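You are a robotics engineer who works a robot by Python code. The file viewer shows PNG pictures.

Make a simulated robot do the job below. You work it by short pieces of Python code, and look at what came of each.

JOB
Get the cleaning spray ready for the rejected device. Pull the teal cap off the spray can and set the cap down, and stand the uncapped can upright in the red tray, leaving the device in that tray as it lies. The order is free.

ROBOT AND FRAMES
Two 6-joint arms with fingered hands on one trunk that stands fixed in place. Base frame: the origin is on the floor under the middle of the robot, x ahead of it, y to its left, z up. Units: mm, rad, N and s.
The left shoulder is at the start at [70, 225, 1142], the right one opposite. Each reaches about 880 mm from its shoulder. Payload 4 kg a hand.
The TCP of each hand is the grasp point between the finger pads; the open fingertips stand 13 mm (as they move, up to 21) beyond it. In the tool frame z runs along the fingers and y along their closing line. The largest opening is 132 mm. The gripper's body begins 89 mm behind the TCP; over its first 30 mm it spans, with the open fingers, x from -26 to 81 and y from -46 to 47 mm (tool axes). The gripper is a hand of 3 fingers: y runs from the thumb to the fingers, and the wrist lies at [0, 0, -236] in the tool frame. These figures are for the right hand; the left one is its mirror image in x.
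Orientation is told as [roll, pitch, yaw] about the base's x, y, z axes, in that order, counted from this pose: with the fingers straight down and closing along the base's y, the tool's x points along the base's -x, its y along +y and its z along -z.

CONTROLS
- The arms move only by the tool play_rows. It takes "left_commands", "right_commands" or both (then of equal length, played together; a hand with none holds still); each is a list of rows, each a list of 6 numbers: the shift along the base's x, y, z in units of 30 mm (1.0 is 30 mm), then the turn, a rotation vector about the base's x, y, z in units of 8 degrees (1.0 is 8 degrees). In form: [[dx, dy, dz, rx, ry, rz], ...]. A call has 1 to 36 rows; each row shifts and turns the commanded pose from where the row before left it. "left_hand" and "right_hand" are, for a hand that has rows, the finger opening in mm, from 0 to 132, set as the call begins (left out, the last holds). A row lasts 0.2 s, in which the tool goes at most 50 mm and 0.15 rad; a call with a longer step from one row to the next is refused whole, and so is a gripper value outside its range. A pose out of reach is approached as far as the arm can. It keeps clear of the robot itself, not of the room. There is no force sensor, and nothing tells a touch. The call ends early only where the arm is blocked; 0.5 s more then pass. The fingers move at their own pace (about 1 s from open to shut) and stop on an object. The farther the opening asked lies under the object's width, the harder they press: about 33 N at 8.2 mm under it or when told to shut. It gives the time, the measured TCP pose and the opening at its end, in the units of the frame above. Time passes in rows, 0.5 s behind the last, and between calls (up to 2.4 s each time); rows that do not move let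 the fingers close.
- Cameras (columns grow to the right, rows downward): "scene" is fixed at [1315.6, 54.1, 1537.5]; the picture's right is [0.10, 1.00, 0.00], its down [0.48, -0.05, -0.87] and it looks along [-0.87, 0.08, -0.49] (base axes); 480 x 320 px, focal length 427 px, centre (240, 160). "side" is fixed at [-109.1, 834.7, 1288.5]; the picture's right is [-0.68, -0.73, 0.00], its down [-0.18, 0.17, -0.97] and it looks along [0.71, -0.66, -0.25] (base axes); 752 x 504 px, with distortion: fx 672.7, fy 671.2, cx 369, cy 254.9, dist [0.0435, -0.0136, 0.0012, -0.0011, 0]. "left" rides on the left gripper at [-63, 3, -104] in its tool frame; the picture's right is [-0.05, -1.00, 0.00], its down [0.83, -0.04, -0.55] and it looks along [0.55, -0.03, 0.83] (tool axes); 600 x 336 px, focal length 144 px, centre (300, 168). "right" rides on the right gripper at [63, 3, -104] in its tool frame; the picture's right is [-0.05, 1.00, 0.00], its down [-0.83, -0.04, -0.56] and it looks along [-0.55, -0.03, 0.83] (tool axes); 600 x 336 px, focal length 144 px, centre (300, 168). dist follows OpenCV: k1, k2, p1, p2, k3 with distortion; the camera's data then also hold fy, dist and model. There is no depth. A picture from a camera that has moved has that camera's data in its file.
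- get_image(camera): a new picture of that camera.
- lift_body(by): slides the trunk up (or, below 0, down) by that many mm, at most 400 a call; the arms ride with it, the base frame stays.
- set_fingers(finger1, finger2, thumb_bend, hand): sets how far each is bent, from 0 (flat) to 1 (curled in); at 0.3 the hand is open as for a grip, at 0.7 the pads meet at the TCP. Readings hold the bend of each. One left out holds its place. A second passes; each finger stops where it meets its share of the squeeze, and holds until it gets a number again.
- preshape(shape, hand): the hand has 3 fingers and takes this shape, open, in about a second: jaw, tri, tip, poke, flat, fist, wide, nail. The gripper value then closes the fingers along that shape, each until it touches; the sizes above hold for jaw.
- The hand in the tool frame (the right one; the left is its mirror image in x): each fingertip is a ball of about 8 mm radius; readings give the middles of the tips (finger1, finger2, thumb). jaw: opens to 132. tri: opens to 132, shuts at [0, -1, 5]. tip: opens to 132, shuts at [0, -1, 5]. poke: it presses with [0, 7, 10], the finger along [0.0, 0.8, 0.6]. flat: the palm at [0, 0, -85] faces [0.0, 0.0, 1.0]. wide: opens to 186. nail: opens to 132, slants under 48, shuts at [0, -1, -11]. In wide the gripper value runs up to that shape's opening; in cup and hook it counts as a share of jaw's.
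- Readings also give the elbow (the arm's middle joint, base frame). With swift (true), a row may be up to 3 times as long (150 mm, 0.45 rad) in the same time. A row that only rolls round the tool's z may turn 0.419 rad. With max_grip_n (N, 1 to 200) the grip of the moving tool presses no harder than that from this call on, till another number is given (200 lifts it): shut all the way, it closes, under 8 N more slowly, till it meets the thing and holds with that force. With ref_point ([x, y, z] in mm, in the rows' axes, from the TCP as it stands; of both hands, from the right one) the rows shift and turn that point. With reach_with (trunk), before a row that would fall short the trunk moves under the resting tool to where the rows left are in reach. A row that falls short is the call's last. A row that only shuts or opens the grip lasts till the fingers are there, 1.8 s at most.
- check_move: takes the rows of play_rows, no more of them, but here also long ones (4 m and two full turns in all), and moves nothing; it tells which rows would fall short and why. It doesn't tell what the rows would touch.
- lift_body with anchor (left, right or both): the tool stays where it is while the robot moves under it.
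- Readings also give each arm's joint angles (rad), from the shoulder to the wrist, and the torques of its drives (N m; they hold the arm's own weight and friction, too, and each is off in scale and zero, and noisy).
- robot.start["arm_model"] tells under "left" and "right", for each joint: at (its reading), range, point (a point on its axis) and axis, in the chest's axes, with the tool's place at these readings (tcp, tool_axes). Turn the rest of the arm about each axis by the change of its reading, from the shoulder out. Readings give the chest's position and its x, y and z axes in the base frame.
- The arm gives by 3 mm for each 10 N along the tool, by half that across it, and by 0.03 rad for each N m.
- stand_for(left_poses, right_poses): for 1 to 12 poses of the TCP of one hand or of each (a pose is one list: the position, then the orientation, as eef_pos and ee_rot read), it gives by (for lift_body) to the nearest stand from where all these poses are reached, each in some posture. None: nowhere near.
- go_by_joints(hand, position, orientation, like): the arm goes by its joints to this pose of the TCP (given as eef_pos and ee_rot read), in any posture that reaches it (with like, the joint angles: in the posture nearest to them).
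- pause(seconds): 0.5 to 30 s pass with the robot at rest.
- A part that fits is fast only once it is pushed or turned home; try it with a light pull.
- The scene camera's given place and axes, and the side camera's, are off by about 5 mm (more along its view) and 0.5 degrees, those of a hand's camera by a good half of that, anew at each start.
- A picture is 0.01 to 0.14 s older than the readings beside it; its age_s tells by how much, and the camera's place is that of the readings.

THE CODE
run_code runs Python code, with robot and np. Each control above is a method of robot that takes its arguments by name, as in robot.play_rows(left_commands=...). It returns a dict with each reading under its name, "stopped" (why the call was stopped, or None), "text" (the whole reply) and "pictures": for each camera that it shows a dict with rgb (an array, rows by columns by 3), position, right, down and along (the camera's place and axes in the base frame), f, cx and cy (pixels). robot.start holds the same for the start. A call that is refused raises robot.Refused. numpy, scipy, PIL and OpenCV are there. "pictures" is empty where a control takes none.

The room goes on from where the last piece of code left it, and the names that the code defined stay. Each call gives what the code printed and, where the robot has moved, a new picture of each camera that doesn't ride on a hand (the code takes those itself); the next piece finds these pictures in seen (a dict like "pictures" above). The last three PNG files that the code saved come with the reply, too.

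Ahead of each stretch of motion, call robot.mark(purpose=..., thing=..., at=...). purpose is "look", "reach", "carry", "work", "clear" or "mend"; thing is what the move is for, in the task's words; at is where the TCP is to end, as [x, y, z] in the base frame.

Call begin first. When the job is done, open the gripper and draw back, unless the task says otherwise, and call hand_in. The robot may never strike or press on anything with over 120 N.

Request:
begin()

```text
The code runs in /workdir/runs/start0.
time_s: 0.0
left_eef_pos: [548.3, 225.7, 1205.0]
left_ee_rot: [0.0, 0.001, 0.0]
left_width: 132.1
left_shape: jaw
left_bend: [0.3, 0.3, 0.3]
left_fingertips: [[-12.6, 73.3, 5.5], [11.8, 73.9, 5.3], [0.3, -75.0, 3.9]]
left_joint angles: [2.817, 0.0, 0.0, 1.297, 0.0, -1.503, 1.571]
left_joint torques: [12.67, -0.03, 0.36, -5.58, 0.11, 0.02, -0.02]
left_elbow: [203.2, 223.4, 1437.5]
right_eef_pos: [547.7, -224.9, 1241.4]
right_ee_rot: [0.0, 0.0, -0.001]
right_width: 131.8
right_shape: jaw
right_bend: [0.3, 0.3, 0.3]
right_fingertips: [[11.2, 73.9, 4.4], [-11.3, 74.1, 5.2], [-0.2, -74.9, 4.1]]
right_joint angles: [2.806, 0.0, 0.0, 1.166, 0.0, -1.621, -1.571]
right_joint torques: [13.49, -0.27, -0.15, -4.76, 0.04, -0.02, 0.05]
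right_elbow: [205.3, -223.4, 1434.8]
trunk travel left (down, up): [-675.0, 165.0]
chest position: [22.8, -0.7, 1141.8]
chest axes: [[0.9998, 0.0, -0.0191], [0.0, 1.0, 0.0], [0.0191, 0.0, 0.9998]]
at 0 s; pictures: scene, side
```

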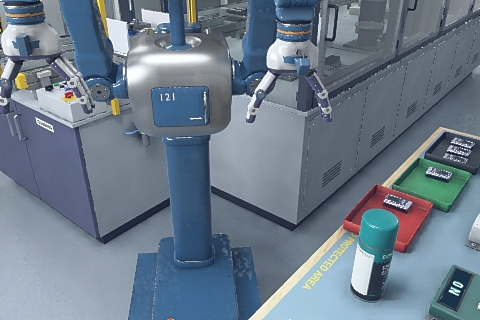

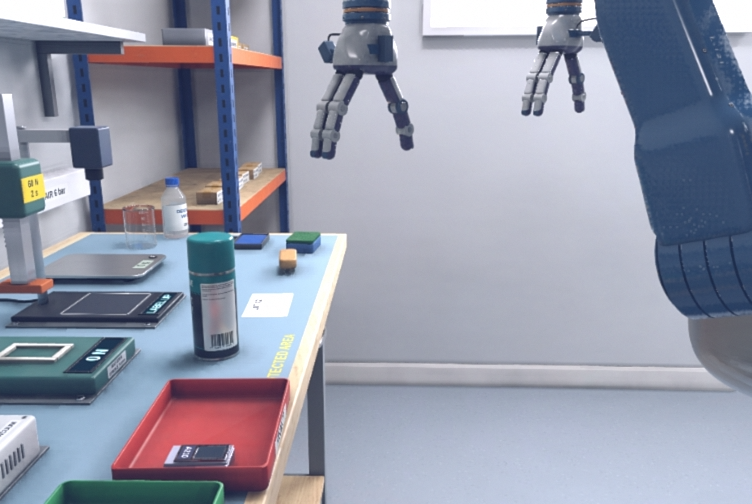

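```python
import numpy as np, cv2
from PIL import Image
print(robot.start.keys())
for k,v in robot.start.items():
    if k not in('pictures','text'): print(k, v)
P={}
for c in ['scene','side','left','right']:
    r=robot.get_image(camera=c)
    P[c]=r['pictures'][c]
    print(c,{k:v for k,v in P[c].items() if k!='rgb'})
def save(img,name,crop=None,s=2):
    im=Image.fromarray(img)
    if crop: im=im.crop(crop)
    im=im.resize((int(im.width*s),int(im.height*s)),Image.BICUBIC); im.save(name)
save(P['scene']['rgb'],'a.png',None,3)
save(P['side']['rgb'],'b.png',None,2)
save(np.vstack([P['left']['rgb'],P['right']['rgb']]),'c.png',None,2)
```

```text
dict_keys(['stopped', 'text', 'time_s', 'left_eef_pos', 'left_ee_rot', 'left_width', 'left_shape', 'left_bend', 'left_fingertips', 'left_joint angles', 'left_joint torques', 'left_elbow', 'right_eef_pos', 'right_ee_rot', 'right_width', 'right_shape', 'right_bend', 'right_fingertips', 'right_joint angles', 'right_joint torques', 'right_elbow', 'trunk travel left (down, up)', 'chest position', 'chest axes', 'pictures', 'arm_model'])
stopped None
time_s 0.0
left_eef_pos [548.3, 225.7, 1205.0]
left_ee_rot [0.0, 0.001, 0.0]
left_width 132.1
left_shape jaw
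left_bend [0.3, 0.3, 0.3]
left_fingertips [[-12.6, 73.3, 5.5], [11.8, 73.9, 5.3], [0.3, -75.0, 3.9]]
left_joint angles [2.817, 0.0, 0.0, 1.297, 0.0, -1.503, 1.571]
left_joint torques [12.67, -0.03, 0.36, -5.58, 0.11, 0.02, -0.02]
left_elbow [203.2, 223.4, 1437.5]
right_eef_pos [547.7, -224.9, 1241.4]
right_ee_rot [0.0, 0.0, -0.001]
right_width 131.8
right_shape jaw
right_bend [0.3, 0.3, 0.3]
right_fingertips [[11.2, 73.9, 4.4], [-11.3, 74.1, 5.2], [-0.2, -74.9, 4.1]]
right_joint angles [2.806, 0.0, 0.0, 1.166, 0.0, -1.621, -1.571]
right_joint torques [13.49, -0.27, -0.15, -4.76, 0.04, -0.02, 0.05]
right_elbow [205.3, -223.4, 1434.8]
trunk travel left (down, up) [-675.0, 165.0]
chest position [22.8, -0.7, 1141.8]
chest axes [[0.9998, 0.0, -0.0191], [0.0, 1.0, 0.0], [0.0191, 0.0, 0.9998]]
arm_model {'left': {'at': [2.81749, 0.0, 0.0, 1.29678, 0.0, -1.50308, 1.5708], 'range': [[-1.15192, 2.96706], [-0.40143, 2.56563], [0.0, 0.0], [0.03491, 2.51327], [-2.86234, 2.86234], [-2.00713, 2.00713], [-3.00197, 3.00197]], 'point': [[48.2, 155.0, 1.4], [48.2, 225.0, 1.4], [77.2, 225.0, 93.7], [173.7, 225.0, 300.0], [276.1, 225.0, 326.8], [491.9, 225.0, 320.1], [493.9, 225.0, 265.2]], 'axis': [[0.0, -1.0, 0.0], [-0.9538, 0.0, 0.3004], [0.0, 0.0, 0.0], [0.0, 1.0, 0.0], [-0.9995, 0.0, 0.0311], [0.0, -1.0, 0.0], [-0.0367, 0.0, 0.9993]], 'slides': [False, False, False, False, False, False, False], 'tcp': [500.6, 225.0, 83.9], 'tool_axes': [[-0.9993, 0.0, -0.0367], [0.0, 1.0, 0.0], [0.0367, 0.0, -0.9993]]}, 'right': {'at': [2.80562, 0.0, 0.0, 1.1664, 0.0, -1.62159, -1.5708], 'range': [[-1.15192, 2.96706], [-0.40143, 2.56563], [0.0, 0.0], [0.03491, 2.51327], [-2.86234, 2.86234], [-2.00713, 2.00713], [-3.00197, 3.00197]], 'point': [[48.2, -155.0, 1.4], [48.2, -225.0, 1.4], [78.3, -225.0, 93.3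], [177.2, -225.0, 298.5], [275.8, -225.0, 337.3], [490.8, -225.0, 356.1], [492.8, -225.0, 301.2]], 'axis': [[0.0, -1.0, 0.0], [0.9502, 0.0, -0.3116], [0.0, 0.0, 0.0], [0.0, 1.0, 0.0], [0.9962, 0.0, 0.0874], [0.0, -1.0, 0.0], [0.0367, 0.0, -0.9993]], 'slides': [False, False, False, False, False, False, False], 'tcp': [499.5, -225.0, 120.0], 'tool_axes': [[-0.9993, 0.0, -0.0367], [0.0, 1.0, 0.0], [0.0367, 0.0, -0.9993]]}}
scene {'position': array([1315.6,   54.1, 1537.5]), 'right': array([0.0956, 0.9954, 0.    ]), 'down': array([ 0.4846, -0.0465, -0.8735]), 'along': array([-0.8695,  0.0835, -0.4868]), 'f': 426.6, 'cx': 240.0, 'cy': 160.0, 'age_s': 0.082}
side {'position': array([-109.1,  834.7, 1288.5]), 'right': array([-0.6818, -0.7315,  0.    ]), 'down': array([-0.1828,  0.1704, -0.9683]), 'along': array([ 0.7083, -0.6602, -0.2499]), 'f': 672.7, 'cx': 369.0, 'cy': 254.9, 'fy': 671.2, 'dist': array([ 0.0435, -0.0136,  0.0012, -0.0011,  0.    ]), 'model': 'radial', 'age_s': 0.054}
left {'position': array([ 610.6,  228.5, 1310.2]), 'right': array([ 5.230e-02, -9.987e-01,  4.000e-04]), 'down': array([-0.8306, -0.0433,  0.5552]), 'along': array([-0.5545, -0.0294, -0.8317]), 'f': 143.8, 'cx': 300.0, 'cy': 168.0, 'age_s': 0.022}
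right {'position': array([ 485.3, -222.7, 1345.4]), 'right': array([5.240e-02, 9.986e-01, 2.000e-04]), 'down': array([ 0.8305, -0.0437,  0.5552]), 'along': array([ 0.5545, -0.0289, -0.8317]), 'f': 143.8, 'cx': 300.0, 'cy': 168.0, 'age_s': 0.031}
at 0 s; pictures: a.png, b.png, c.png
```

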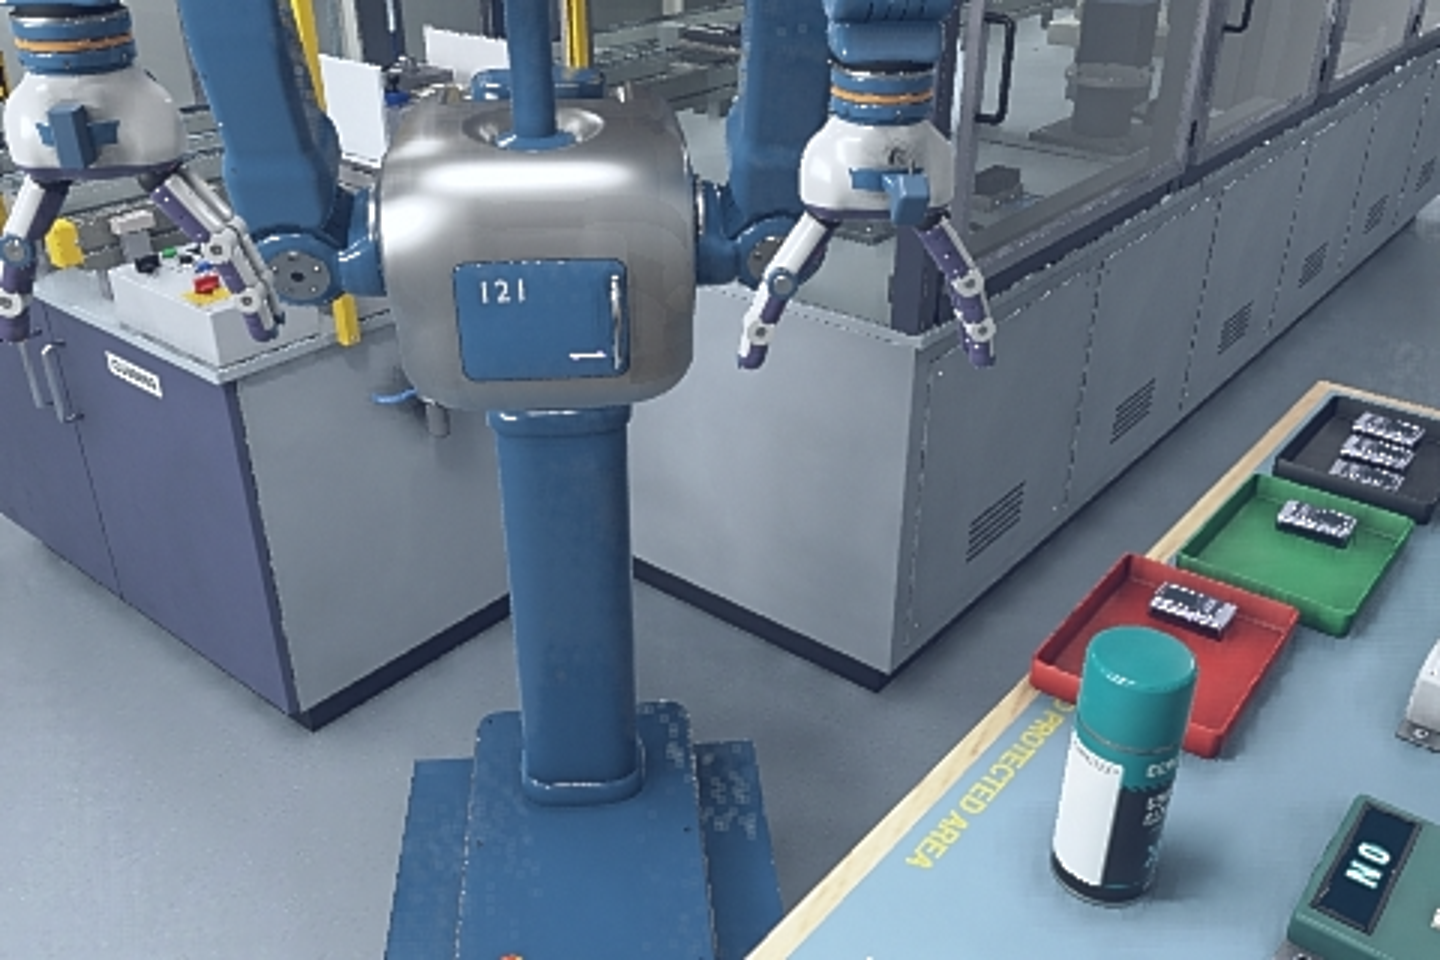

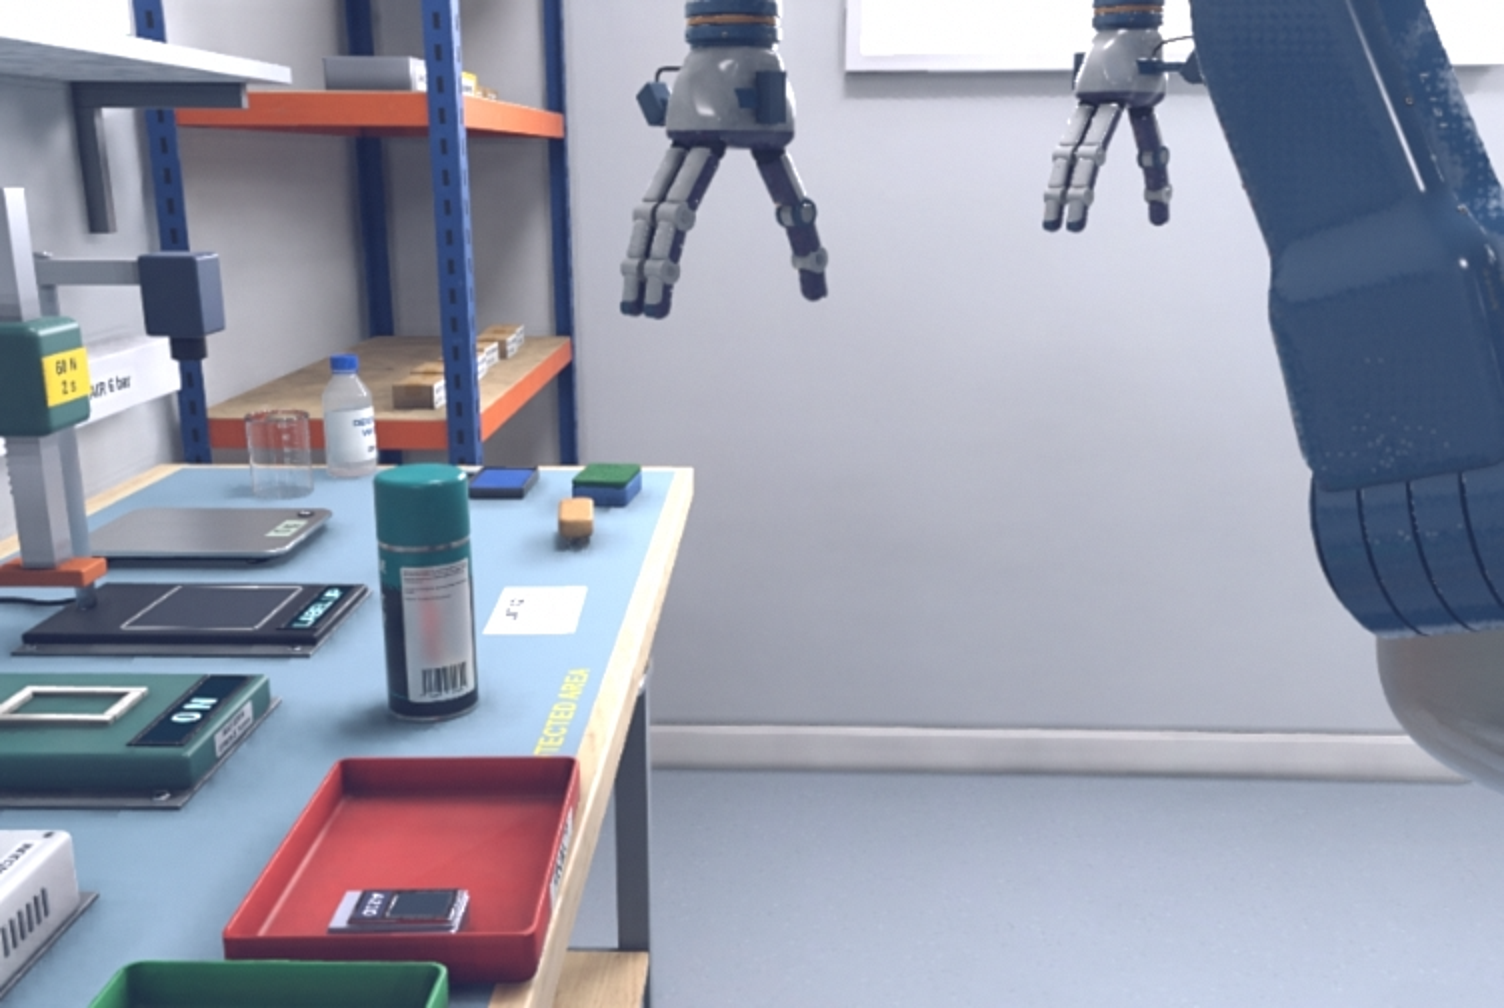

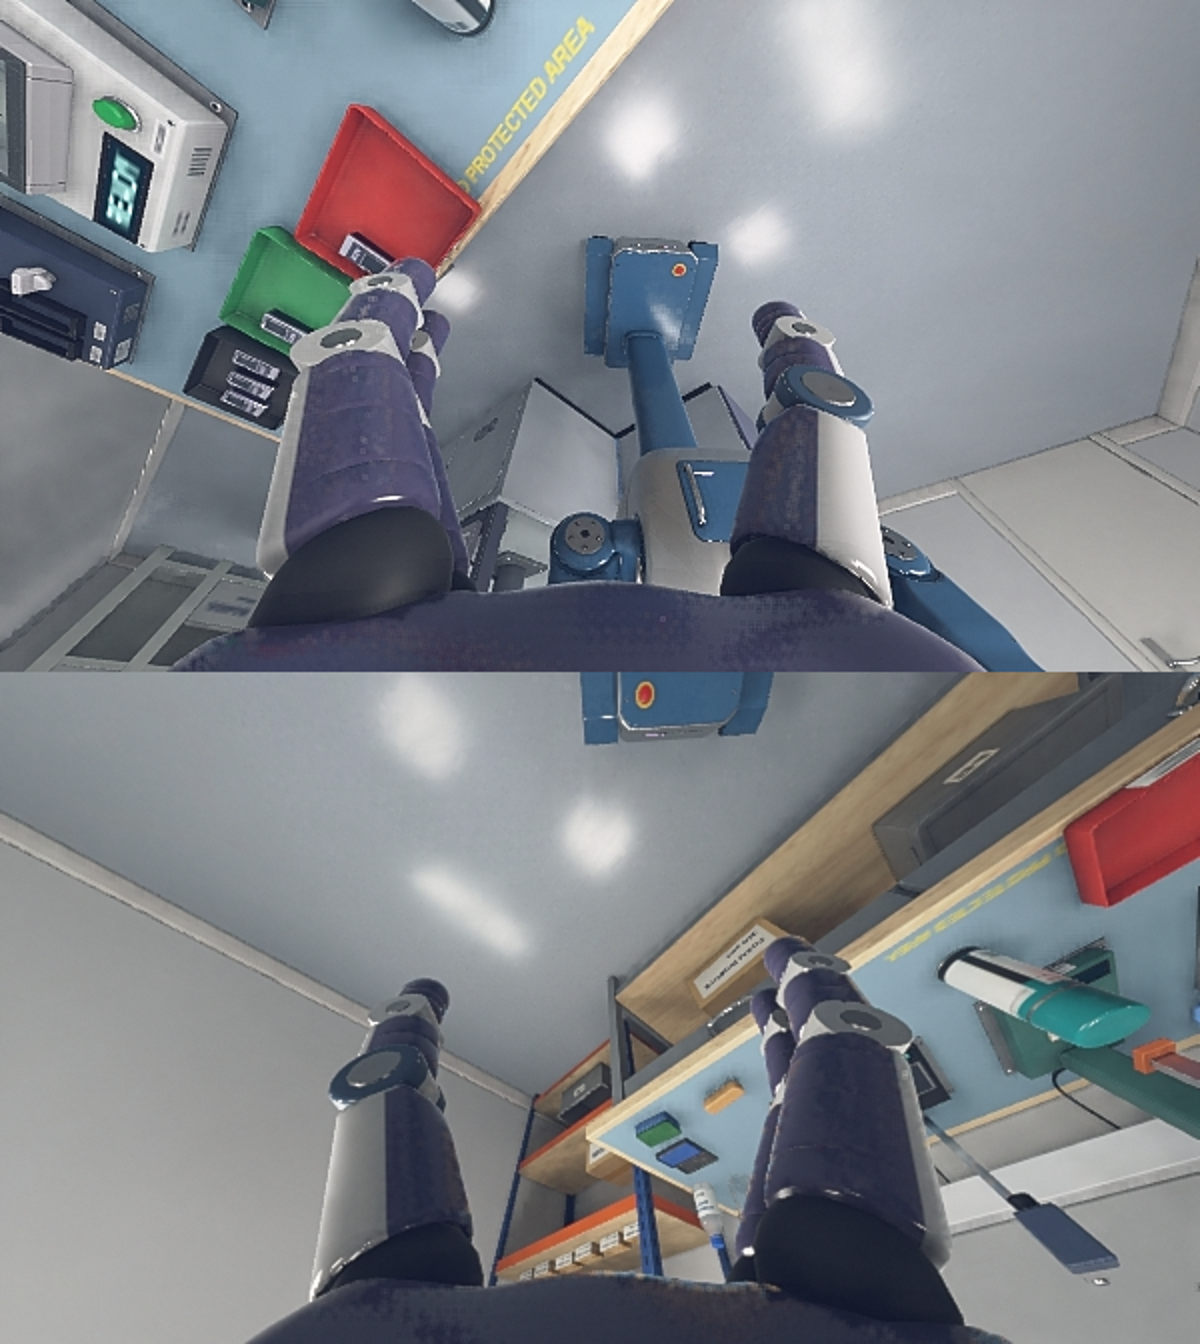

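```python
def ray(c,u,v):
    if 'dist' in c:
        K=np.array([[c['f'],0,c['cx']],[0,c['fy'],c['cy']],[0,0,1]])
        p=cv2.undistortPoints(np.array([[[u,v]]],float),K,np.array(c['dist']))[0,0]
    else: p=np.array([(u-c['cx'])/c['f'],(v-c['cy'])/c['f']])
    d=np.array(c['along'])+p[0]*np.array(c['right'])+p[1]*np.array(c['down'])
    return np.array(c['position'],float),d/np.linalg.norm(d)
def proj(c,X):
    X=np.atleast_2d(np.array(X,float))-np.array(c['position'])
    x=X@np.array(c['right']);y=X@np.array(c['down']);z=X@np.array(c['along'])
    a=x/z;b=y/z
    if 'dist' in c:
        k1,k2,p1,p2,k3=c['dist'];r2=a*a+b*b;k=1+k1*r2+k2*r2**2+k3*r2**3
        a,b=a*k+2*p1*a*b+p2*(r2+2*a*a), b*k+p1*(r2+2*b*b)+2*p2*a*b
        return np.c_[c['cx']+c['f']*a,c['cy']+c['fy']*b]
    return np.c_[c['cx']+c['f']*a,c['cy']+c['f']*b]
def tri(*obs):
    A=np.zeros((3,3));b=np.zeros(3);rs=[]
    for c,u,v in obs:
        o,d=ray(c,u,v);M=np.eye(3)-np.outer(d,d);A+=M;b+=M@o;rs.append((o,M))
    X=np.linalg.solve(A,b)
    return X.round(1),[round(float(np.linalg.norm(M@(X-o))),1) for o,M in rs]
def onz(c,u,v,z):
    o,d=ray(c,u,v);return o+d*(z-o[2])/d[2]
def zoom(c,crop,s,name,pts=None,grid=10):
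    from PIL import ImageDraw
    im=Image.fromarray(c['rgb']).crop(crop);im=im.resize((im.width*s,im.height*s),Image.BICUBIC)
    d=ImageDraw.Draw(im)
    if grid:
        for x in range((crop[0]//grid+1)*grid,crop[2],grid):
            X=(x-crop[0]+.5)*s;d.line([X,0,X,8],fill=(255,255,0));d.text((X+2,8),str(x),fill=(255,255,0))
        for y in range((crop[1]//grid+1)*grid,crop[3],grid):
            Y=(y-crop[1]+.5)*s;d.line([0,Y,8,Y],fill=(255,255,0));d.text((10,Y-5),str(y),fill=(255,255,0))
    if pts is not None:
        for u,v in pts:
            X=(u-crop[0]+.5)*s;Y=(v-crop[1]+.5)*s;d.ellipse([X-1.5,Y-1.5,X+1.5,Y+1.5],fill=(255,0,255))
    im.save(name)
zoom(P['scene'],(330,170,450,315),8,'a.png')
zoom(P['side'],(100,220,310,504),5,'b.png')
zoom(P['left'],(120,0,300,160),7,'c.png')
```

```text
at 0 s; pictures: a.png, b.png, c.png
```

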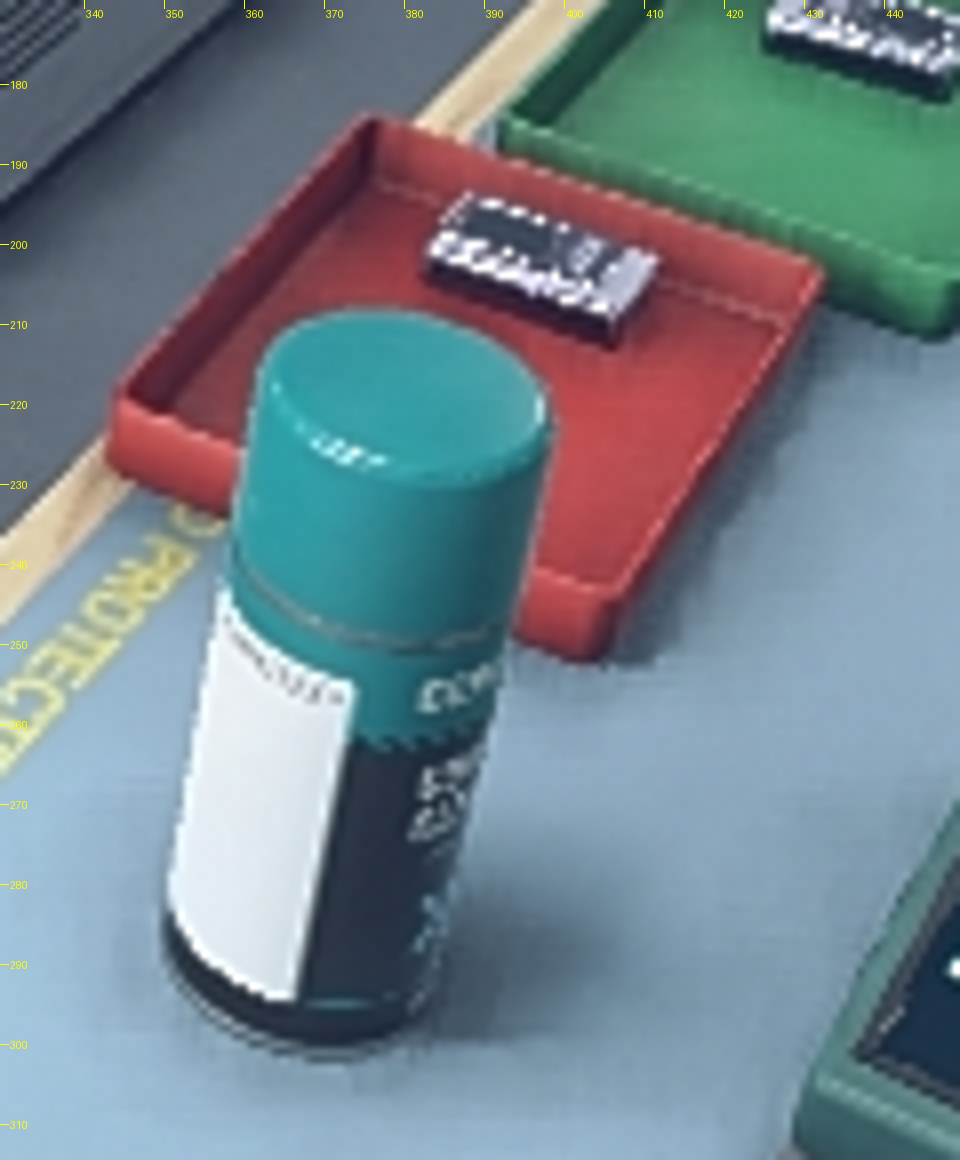

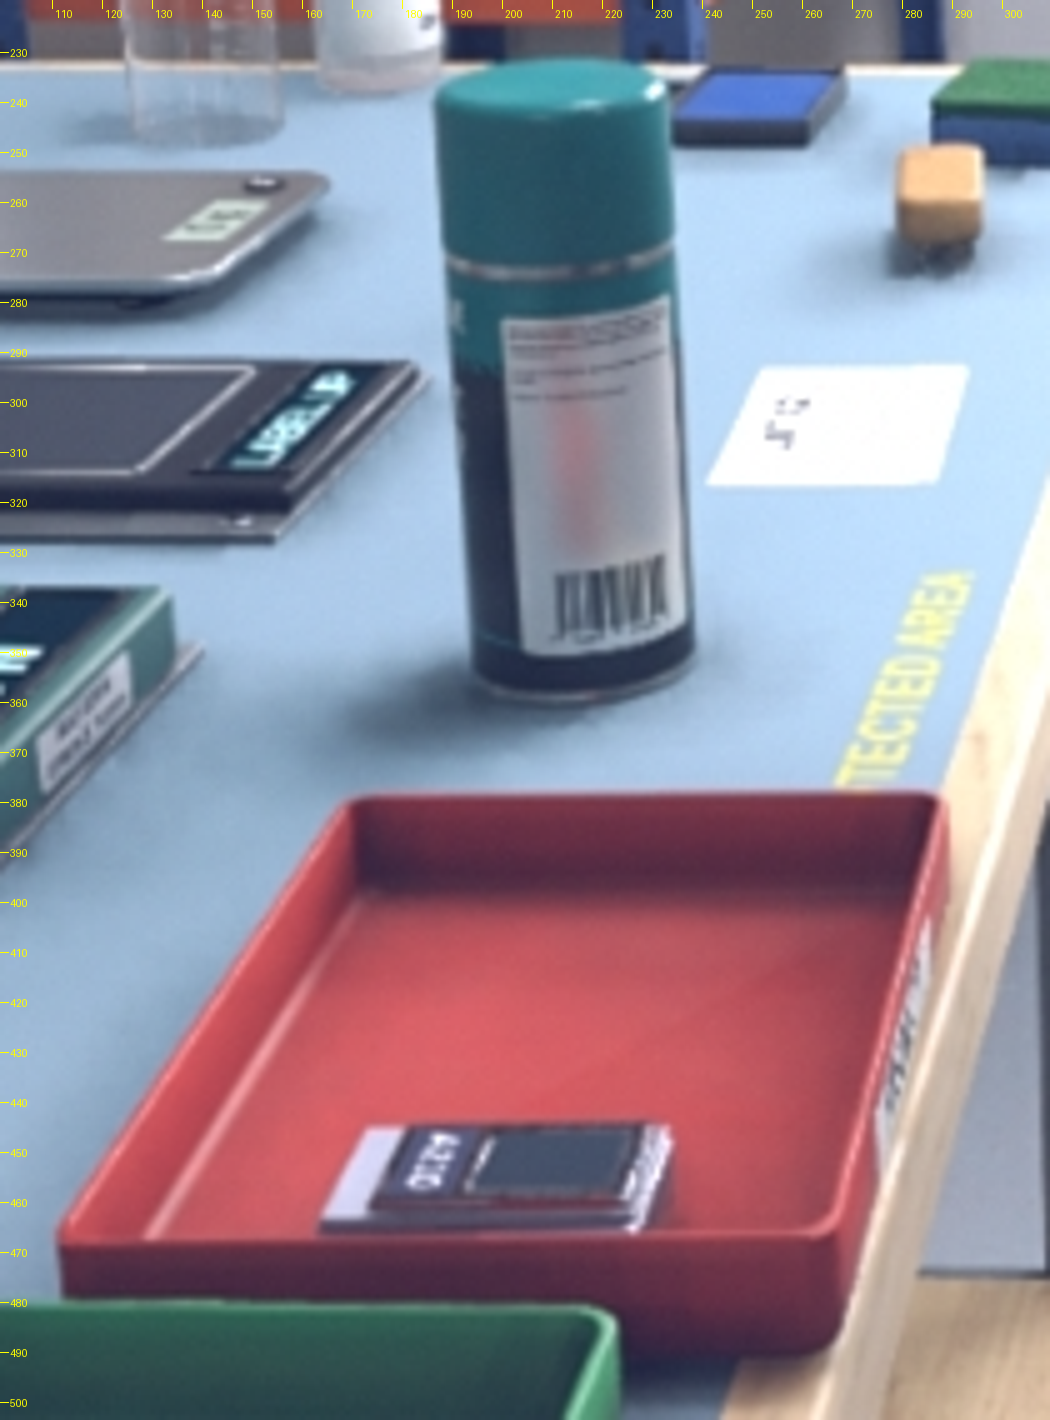

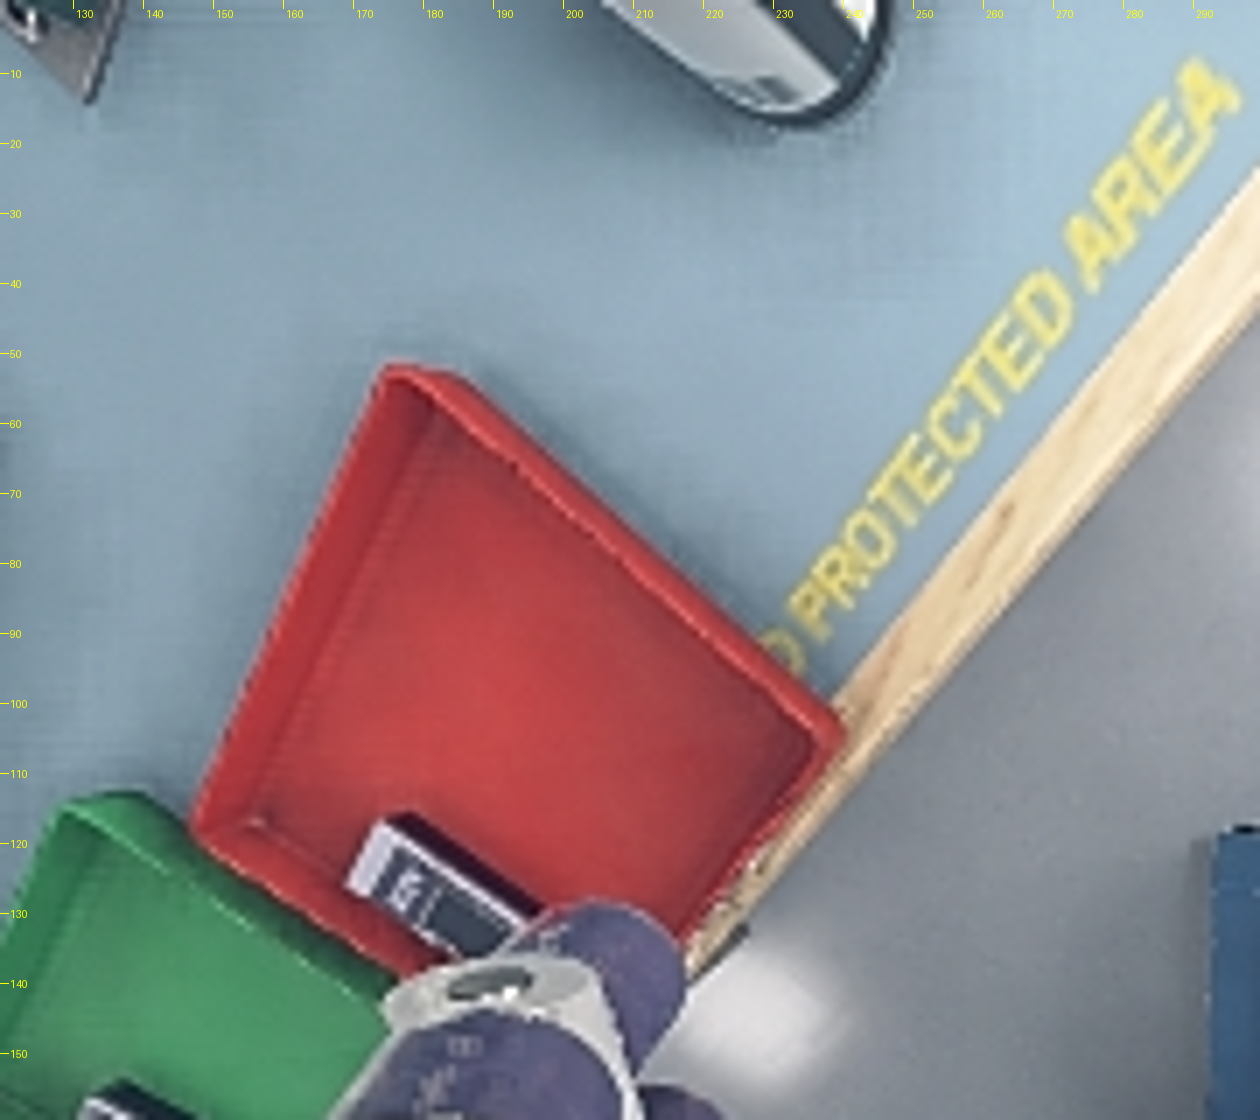

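```python
S,D,L,R=P['scene'],P['side'],P['left'],P['right']
print('A',tri((S,343.5,219.5),(D,288,378.5),(L,238,105)))
print('B',tri((S,405.5,244),(D,168.5,380),(L,175,52.5)))
print('C',tri((S,432.5,203),(D,111.5,467),(L,147.5,118)))
print('D',tri((S,376,184),(D,266,466.5)))
print('captop',tri((S,380,219),(D,209.8,237)))
print('base',tri((S,367,289),(D,216,351)))
print('dev',tri((S,411.5,202),(D,163.5,463.5),(L,169,126)),tri((S,407,207),(D,173,445),(L,174.5,117)),tri((S,383,200),(D,233.5,445)),tri((S,388,193.5),(D,226,463)))
zoom(P['right'],(440,60,600,220),7,'a.png')
```

```text
A (array([533.4, 376.1, 926. ]), [1.9, 0.9, 2.7])
B (array([630.3, 486.3, 926.4]), [4.2, 0.7, 3.7])
C (array([489.3, 617.4, 926.2]), [1.8, 0.9, 2.2])
D (array([387.3, 509.1, 924.8]), [0.3, 0.3])
captop (array([ 727.6,  362.7, 1073.9]), [0.7, 0.7])
base (array([726.9, 364.5, 900.8]), [0.3, 0.3])
dev (array([469.4, 574.5, 920. ]), [3.0, 0.7, 3.5]) (array([493.8, 550.9, 921. ]), [2.4, 1.1, 2.1]) (array([453.2, 504. , 918.1]), [0.4, 0.4]) (array([427.2, 528.2, 919.1]), [0.8, 0.8])
at 0 s; pictures: a.png
```

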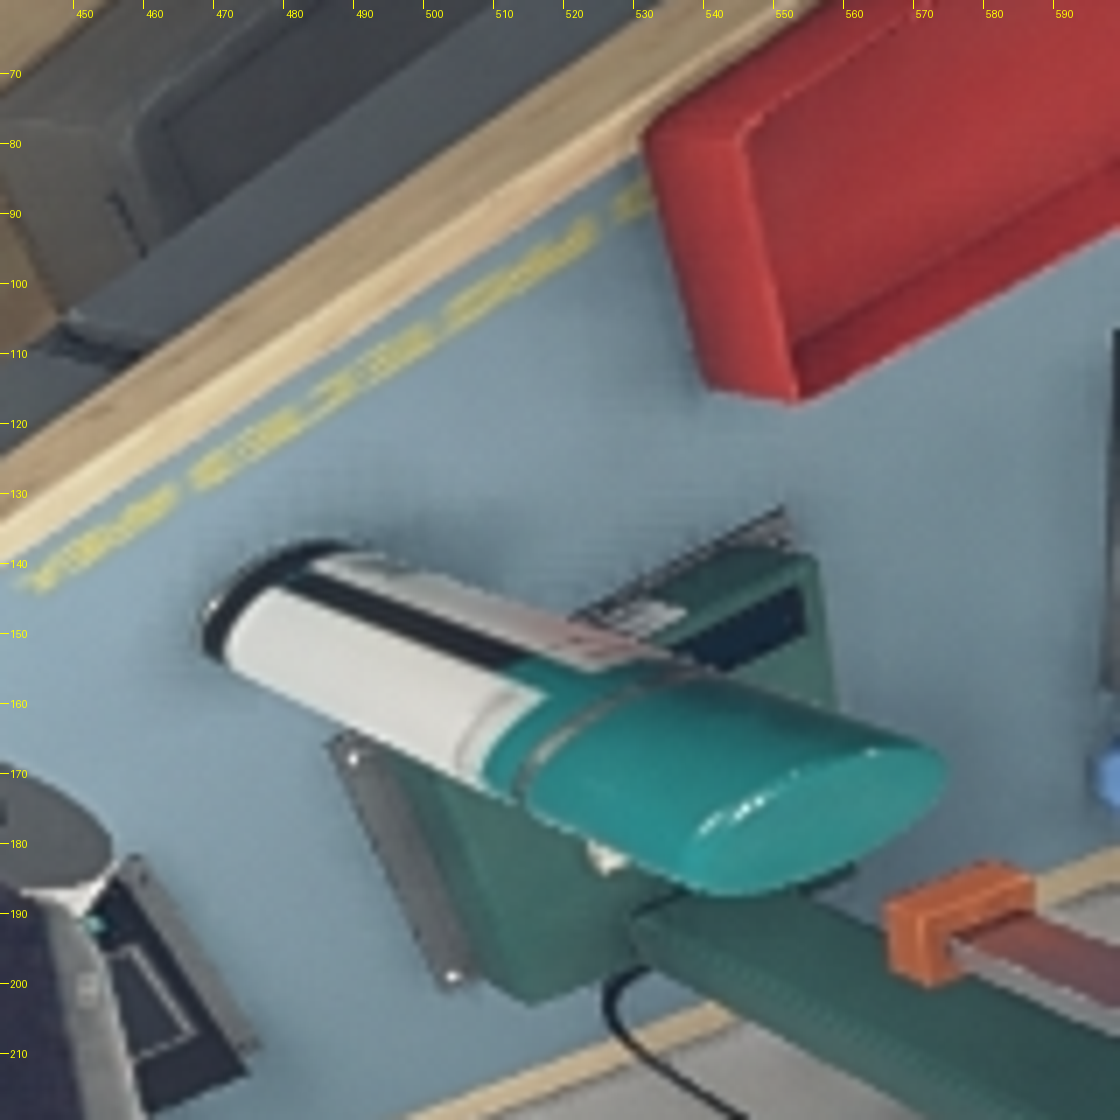

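```python
from scipy.spatial.transform import Rotation as Rot
from scipy.optimize import least_squares
from PIL import ImageDraw
def ortho(c,z,x0=300,x1=1200,y0=-100,y1=800,s=1.0):
    xs=np.arange(x1,x0,-s);ys=np.arange(y1,y0,-s)
    X,Y=np.meshgrid(xs,ys,indexing='ij')
    pts=np.c_[X.ravel(),Y.ravel(),np.full(X.size,z)]
    uv=proj(c,pts).astype(np.float32)
    bad=((pts-c['position'])@c['along'])<10
    uv[bad]=-10
    im=cv2.remap(c['rgb'],uv[:,0].reshape(X.shape),uv[:,1].reshape(X.shape),cv2.INTER_CUBIC)
    im=Image.fromarray(im);d=ImageDraw.Draw(im)
    for x in range(x0,x1+1,100):
        for y in range(y0,y1+1,100):
            u=(y1-y)/s;v=(x1-x)/s;d.line([u-4,v,u+4,v],fill=(255,0,255));d.line([u,v-4,u,v+4],fill=(255,0,255));d.text((u+3,v+2),f'{x},{y}',fill=(255,255,255))
    return im
ortho(D,900).save('a.png');ortho(S,900).save('b.png');ortho(R,900).save('c.png')
for uv in [(248.7,319.5),(300,268),(440,127)]: print(onz(S,*uv,900))
for uv in [(346,234),(310,335),(265,504)]: print(onz(D,*uv,900))
for uv in [(252,293),(293,292.5),(287,316),(240.5,316.5)]: print('paper',onz(D,*uv,900))
```

```text
[777.6567014  121.82779076 900.        ]
[655.19903082 244.76114073 900.        ]
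[  4.5488515  896.17866682 900.        ]
[1194.38989312 -297.65509595  900.        ]
[684.58344729 222.22123942 900.        ]
[368.58951377 523.67453963 900.        ]
paper [931.60990396 167.13729629 900.        ]
paper [881.11173344 108.81756974 900.        ]
paper [781.59341764 195.76354599 900.        ]
paper [833.717681   254.77649063 900.        ]
at 0 s; pictures: a.png, b.png, c.png
```

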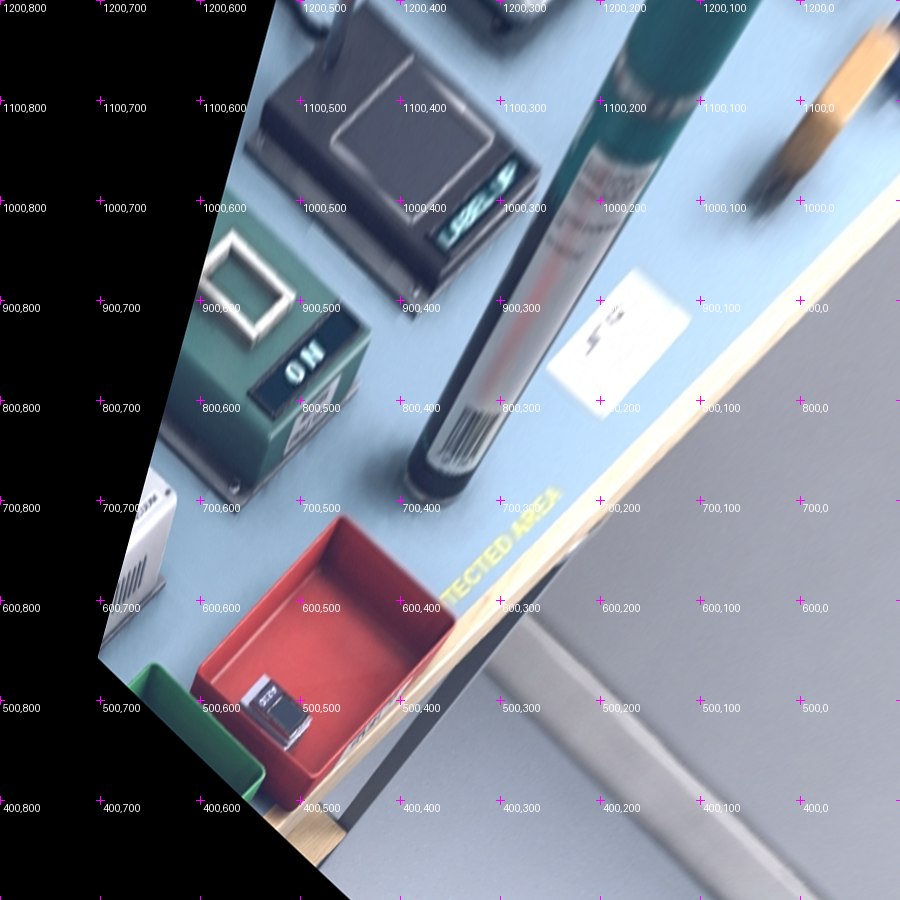

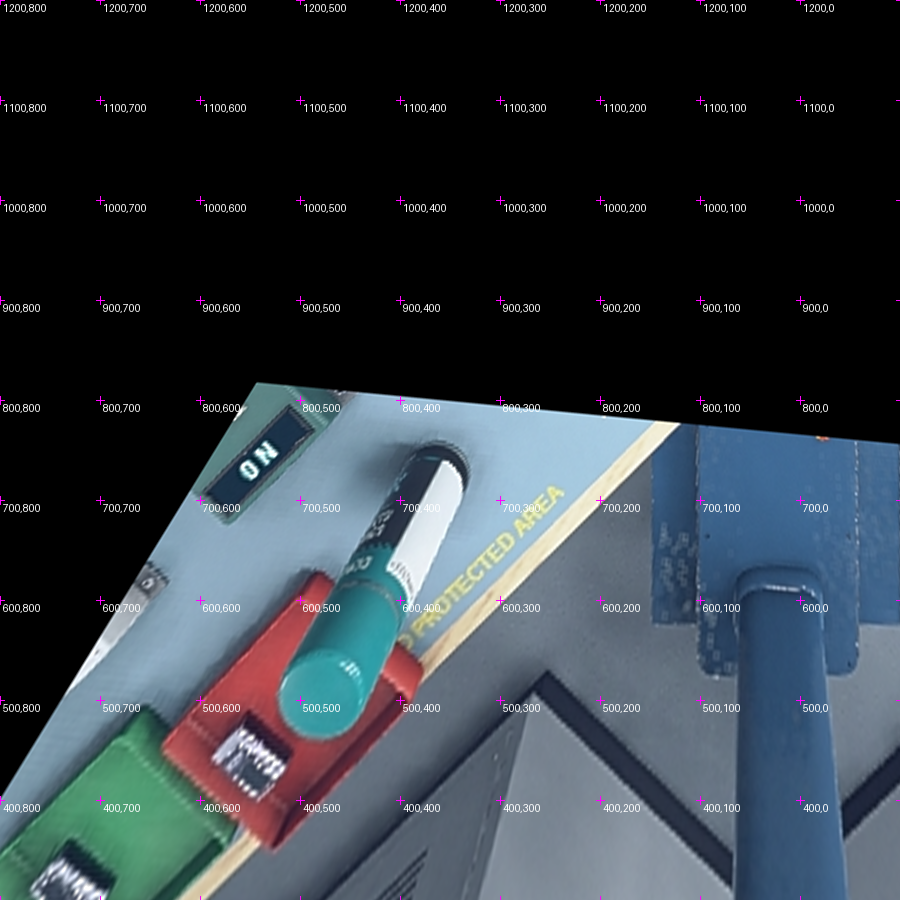

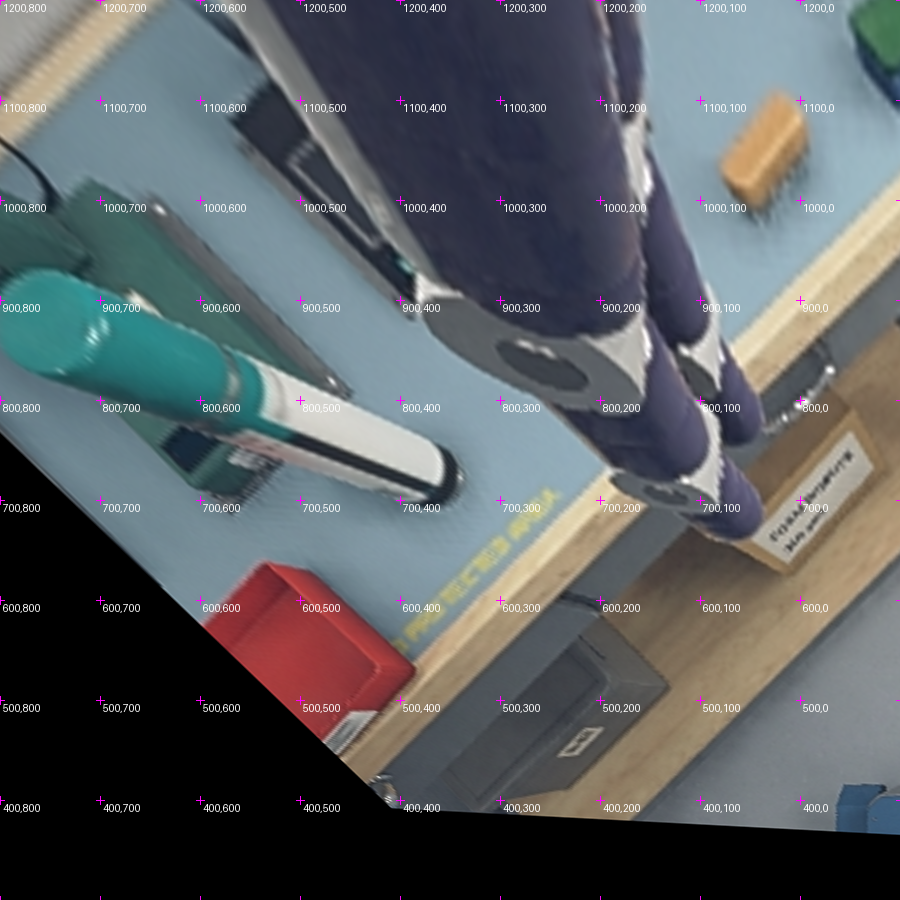

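```python
R0=np.diag([-1.,1,-1])
def rpy2R(r): return Rot.from_euler('xyz',r).as_matrix()@R0
def R2rpy(M): return Rot.from_matrix(M@R0.T).as_euler('xyz')
def side_R(az,dip,xup):
    az=np.radians(az);dip=np.radians(dip)
    z=np.array([np.cos(az)*np.cos(dip),np.sin(az)*np.cos(dip),-np.sin(dip)])
    up=np.array([np.cos(az)*np.sin(dip),np.sin(az)*np.sin(dip),np.cos(dip)])
    x=up if xup else -up
    return np.c_[x,np.cross(z,x),z]
AM=robot.start['arm_model']
def fk(h,q,chest=None,axes=None,full=False):
    m=AM[h];T=np.eye(4);pts=[]
    for i in range(7):
        p=np.array(m['point'][i]);a=np.array(m['axis'][i])
        pts.append(T[:3,:3]@p+T[:3,3])
        if np.linalg.norm(a)<.5: continue
        Rm=Rot.from_rotvec(a/np.linalg.norm(a)*(q[i]-m['at'][i])).as_matrix()
        Ti=np.eye(4);Ti[:3,:3]=Rm;Ti[:3,3]=p-Rm@p;T=T@Ti
    C=np.array(robot.start['chest axes'] if axes is None else axes).T;c=np.array(robot.start['chest position'] if chest is None else chest)
    pos=C@(T[:3,:3]@np.array(m['tcp'])+T[:3,3])+c;M=C@T[:3,:3]@np.array(m['tool_axes']).T
    if full: return pos,M,[C@p+c for p in pts]
    return pos,M
for h in('left','right'):
    print(fk(h,robot.start[h+'_joint angles'],full=True))
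n=np.array([.70,.713]);t=np.array([.713,-.70])
def pose(p,M): return [float(x) for x in p]+[float(x) for x in R2rpy(M)]
r=robot.stand_for(right_poses=[pose([760,230,930],side_R(50,10,True))]);print(r)
```

```text
(array([ 524.90845543,  224.30000832, 1215.82870343]), array([[-9.99811983e-01, -1.99967661e-04,  1.69761518e-02],
       [-1.99994737e-04,  9.99999980e-01,  1.69165915e-22],
       [-1.69761515e-02, -3.39531968e-06, -9.99812003e-01]]), [array([  71.0171,  154.3   , 1142.2791]), array([  71.0171,  224.3   , 1142.2791]), array([ 101.81917285,  224.3       , 1233.991658  ]), array([ 202.34035443,  224.3       , 1438.35801715]), array([ 305.24936404,  224.3       , 1463.123758  ]), array([ 520.87049718,  224.3       , 1452.15022425]), array([ 521.78690285,  224.3       , 1397.22241601])])
(array([ 524.66342436, -225.69999095, 1252.53805703]), array([[-9.99776031e-01, -1.99960470e-04,  1.89757406e-02],
       [-1.99994737e-04,  9.99999980e-01,  1.69165915e-22],
       [-1.89757402e-02, -3.79524794e-06, -9.99776051e-01]]), [array([  71.0171, -155.7   , 1142.2791]), array([  71.0171, -225.7   , 1142.2791]), array([ 102.83167115, -225.7       , 1233.59790613]), array([ 205.55396114, -225.7       , 1436.90692528]), array([ 304.84650193, -225.7       , 1473.8933647 ]), array([ 520.15105843, -225.7       , 1488.75104676]), array([ 521.17731781, -225.7       , 1433.82518119])])
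{'stopped': None, 'text': 'by: None', 'by': None, 'pictures': {}}
at 0 s; pictures: scene, side
```

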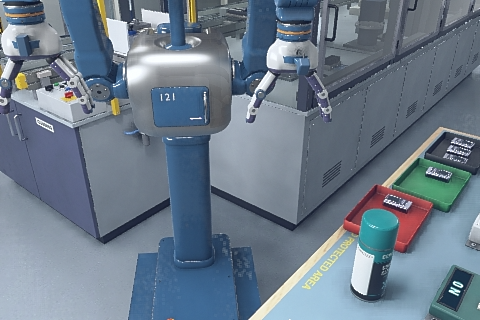

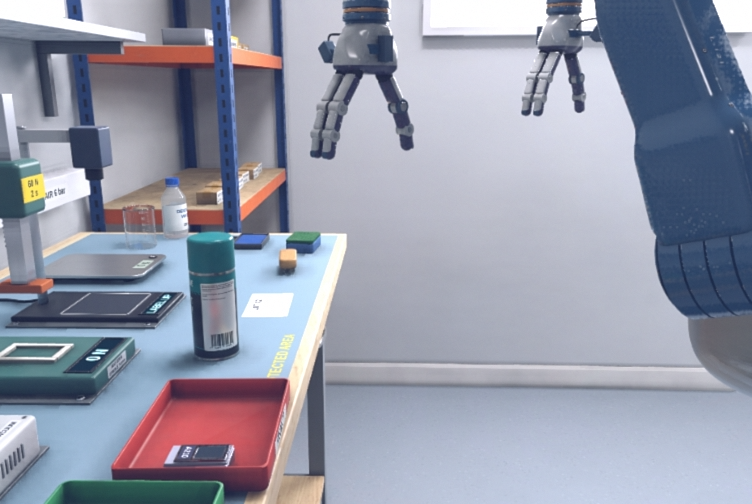

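```python
def tips(r,h):
    M=rpy2R(r[h+'_ee_rot']);return np.array(r[h+'_eef_pos'])+np.array(r[h+'_fingertips'])@M.T
st=robot.start
pts=np.vstack([tips(st,'left'),tips(st,'right'),np.array(st['left_eef_pos'])+[0,0,236],np.array(st['right_eef_pos'])+[0,0,236]])
zoom(D,(290,0,620,180),4,'a.png',proj(D,pts),grid=20)
zoom(S,(0,0,360,140),4,'b.png',proj(S,pts),grid=20)
import time
t0=time.time()
for az in (35,50,65):
  for ins in (20,45,70):
    row=[]
    for tt in (330,380,430,480,530):
        p=n*(633+ins)+t*tt
        r=robot.stand_for(right_poses=[pose([p[0],p[1],928],side_R(az,5,True))])
        row.append((p.round().tolist(),r['by']))
    print(az,ins,row)
print(time.time()-t0)
```

```text
35 20 [([692.0, 235.0], None), ([728.0, 200.0], None), ([764.0, 165.0], None), ([799.0, 130.0], None), ([835.0, 95.0], -100.0)]
35 45 [([710.0, 252.0], None), ([746.0, 217.0], None), ([781.0, 182.0], None), ([817.0, 147.0], None), ([852.0, 112.0], None)]
35 70 [([727.0, 270.0], None), ([763.0, 235.0], None), ([799.0, 200.0], None), ([834.0, 165.0], None), ([870.0, 130.0], None)]
50 20 [([692.0, 235.0], None), ([728.0, 200.0], None), ([764.0, 165.0], None), ([799.0, 130.0], -200.0), ([835.0, 95.0], None)]
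50 45 [([710.0, 252.0], None), ([746.0, 217.0], None), ([781.0, 182.0], None), ([817.0, 147.0], None), ([852.0, 112.0], None)]
50 70 [([727.0, 270.0], None), ([763.0, 235.0], None), ([799.0, 200.0], None), ([834.0, 165.0], None), ([870.0, 130.0], None)]
65 20 [([692.0, 235.0], None), ([728.0, 200.0], None), ([764.0, 165.0], None), ([799.0, 130.0], None), ([835.0, 95.0], None)]
65 45 [([710.0, 252.0], None), ([746.0, 217.0], None), ([781.0, 182.0], None), ([817.0, 147.0], None), ([852.0, 112.0], None)]
65 70 [([727.0, 270.0], None), ([763.0, 235.0], None), ([799.0, 200.0], None), ([834.0, 165.0], None), ([870.0, 130.0], None)]
5.0381858348846436
at 0 s; pictures: scene, side, a.png, b.png
```

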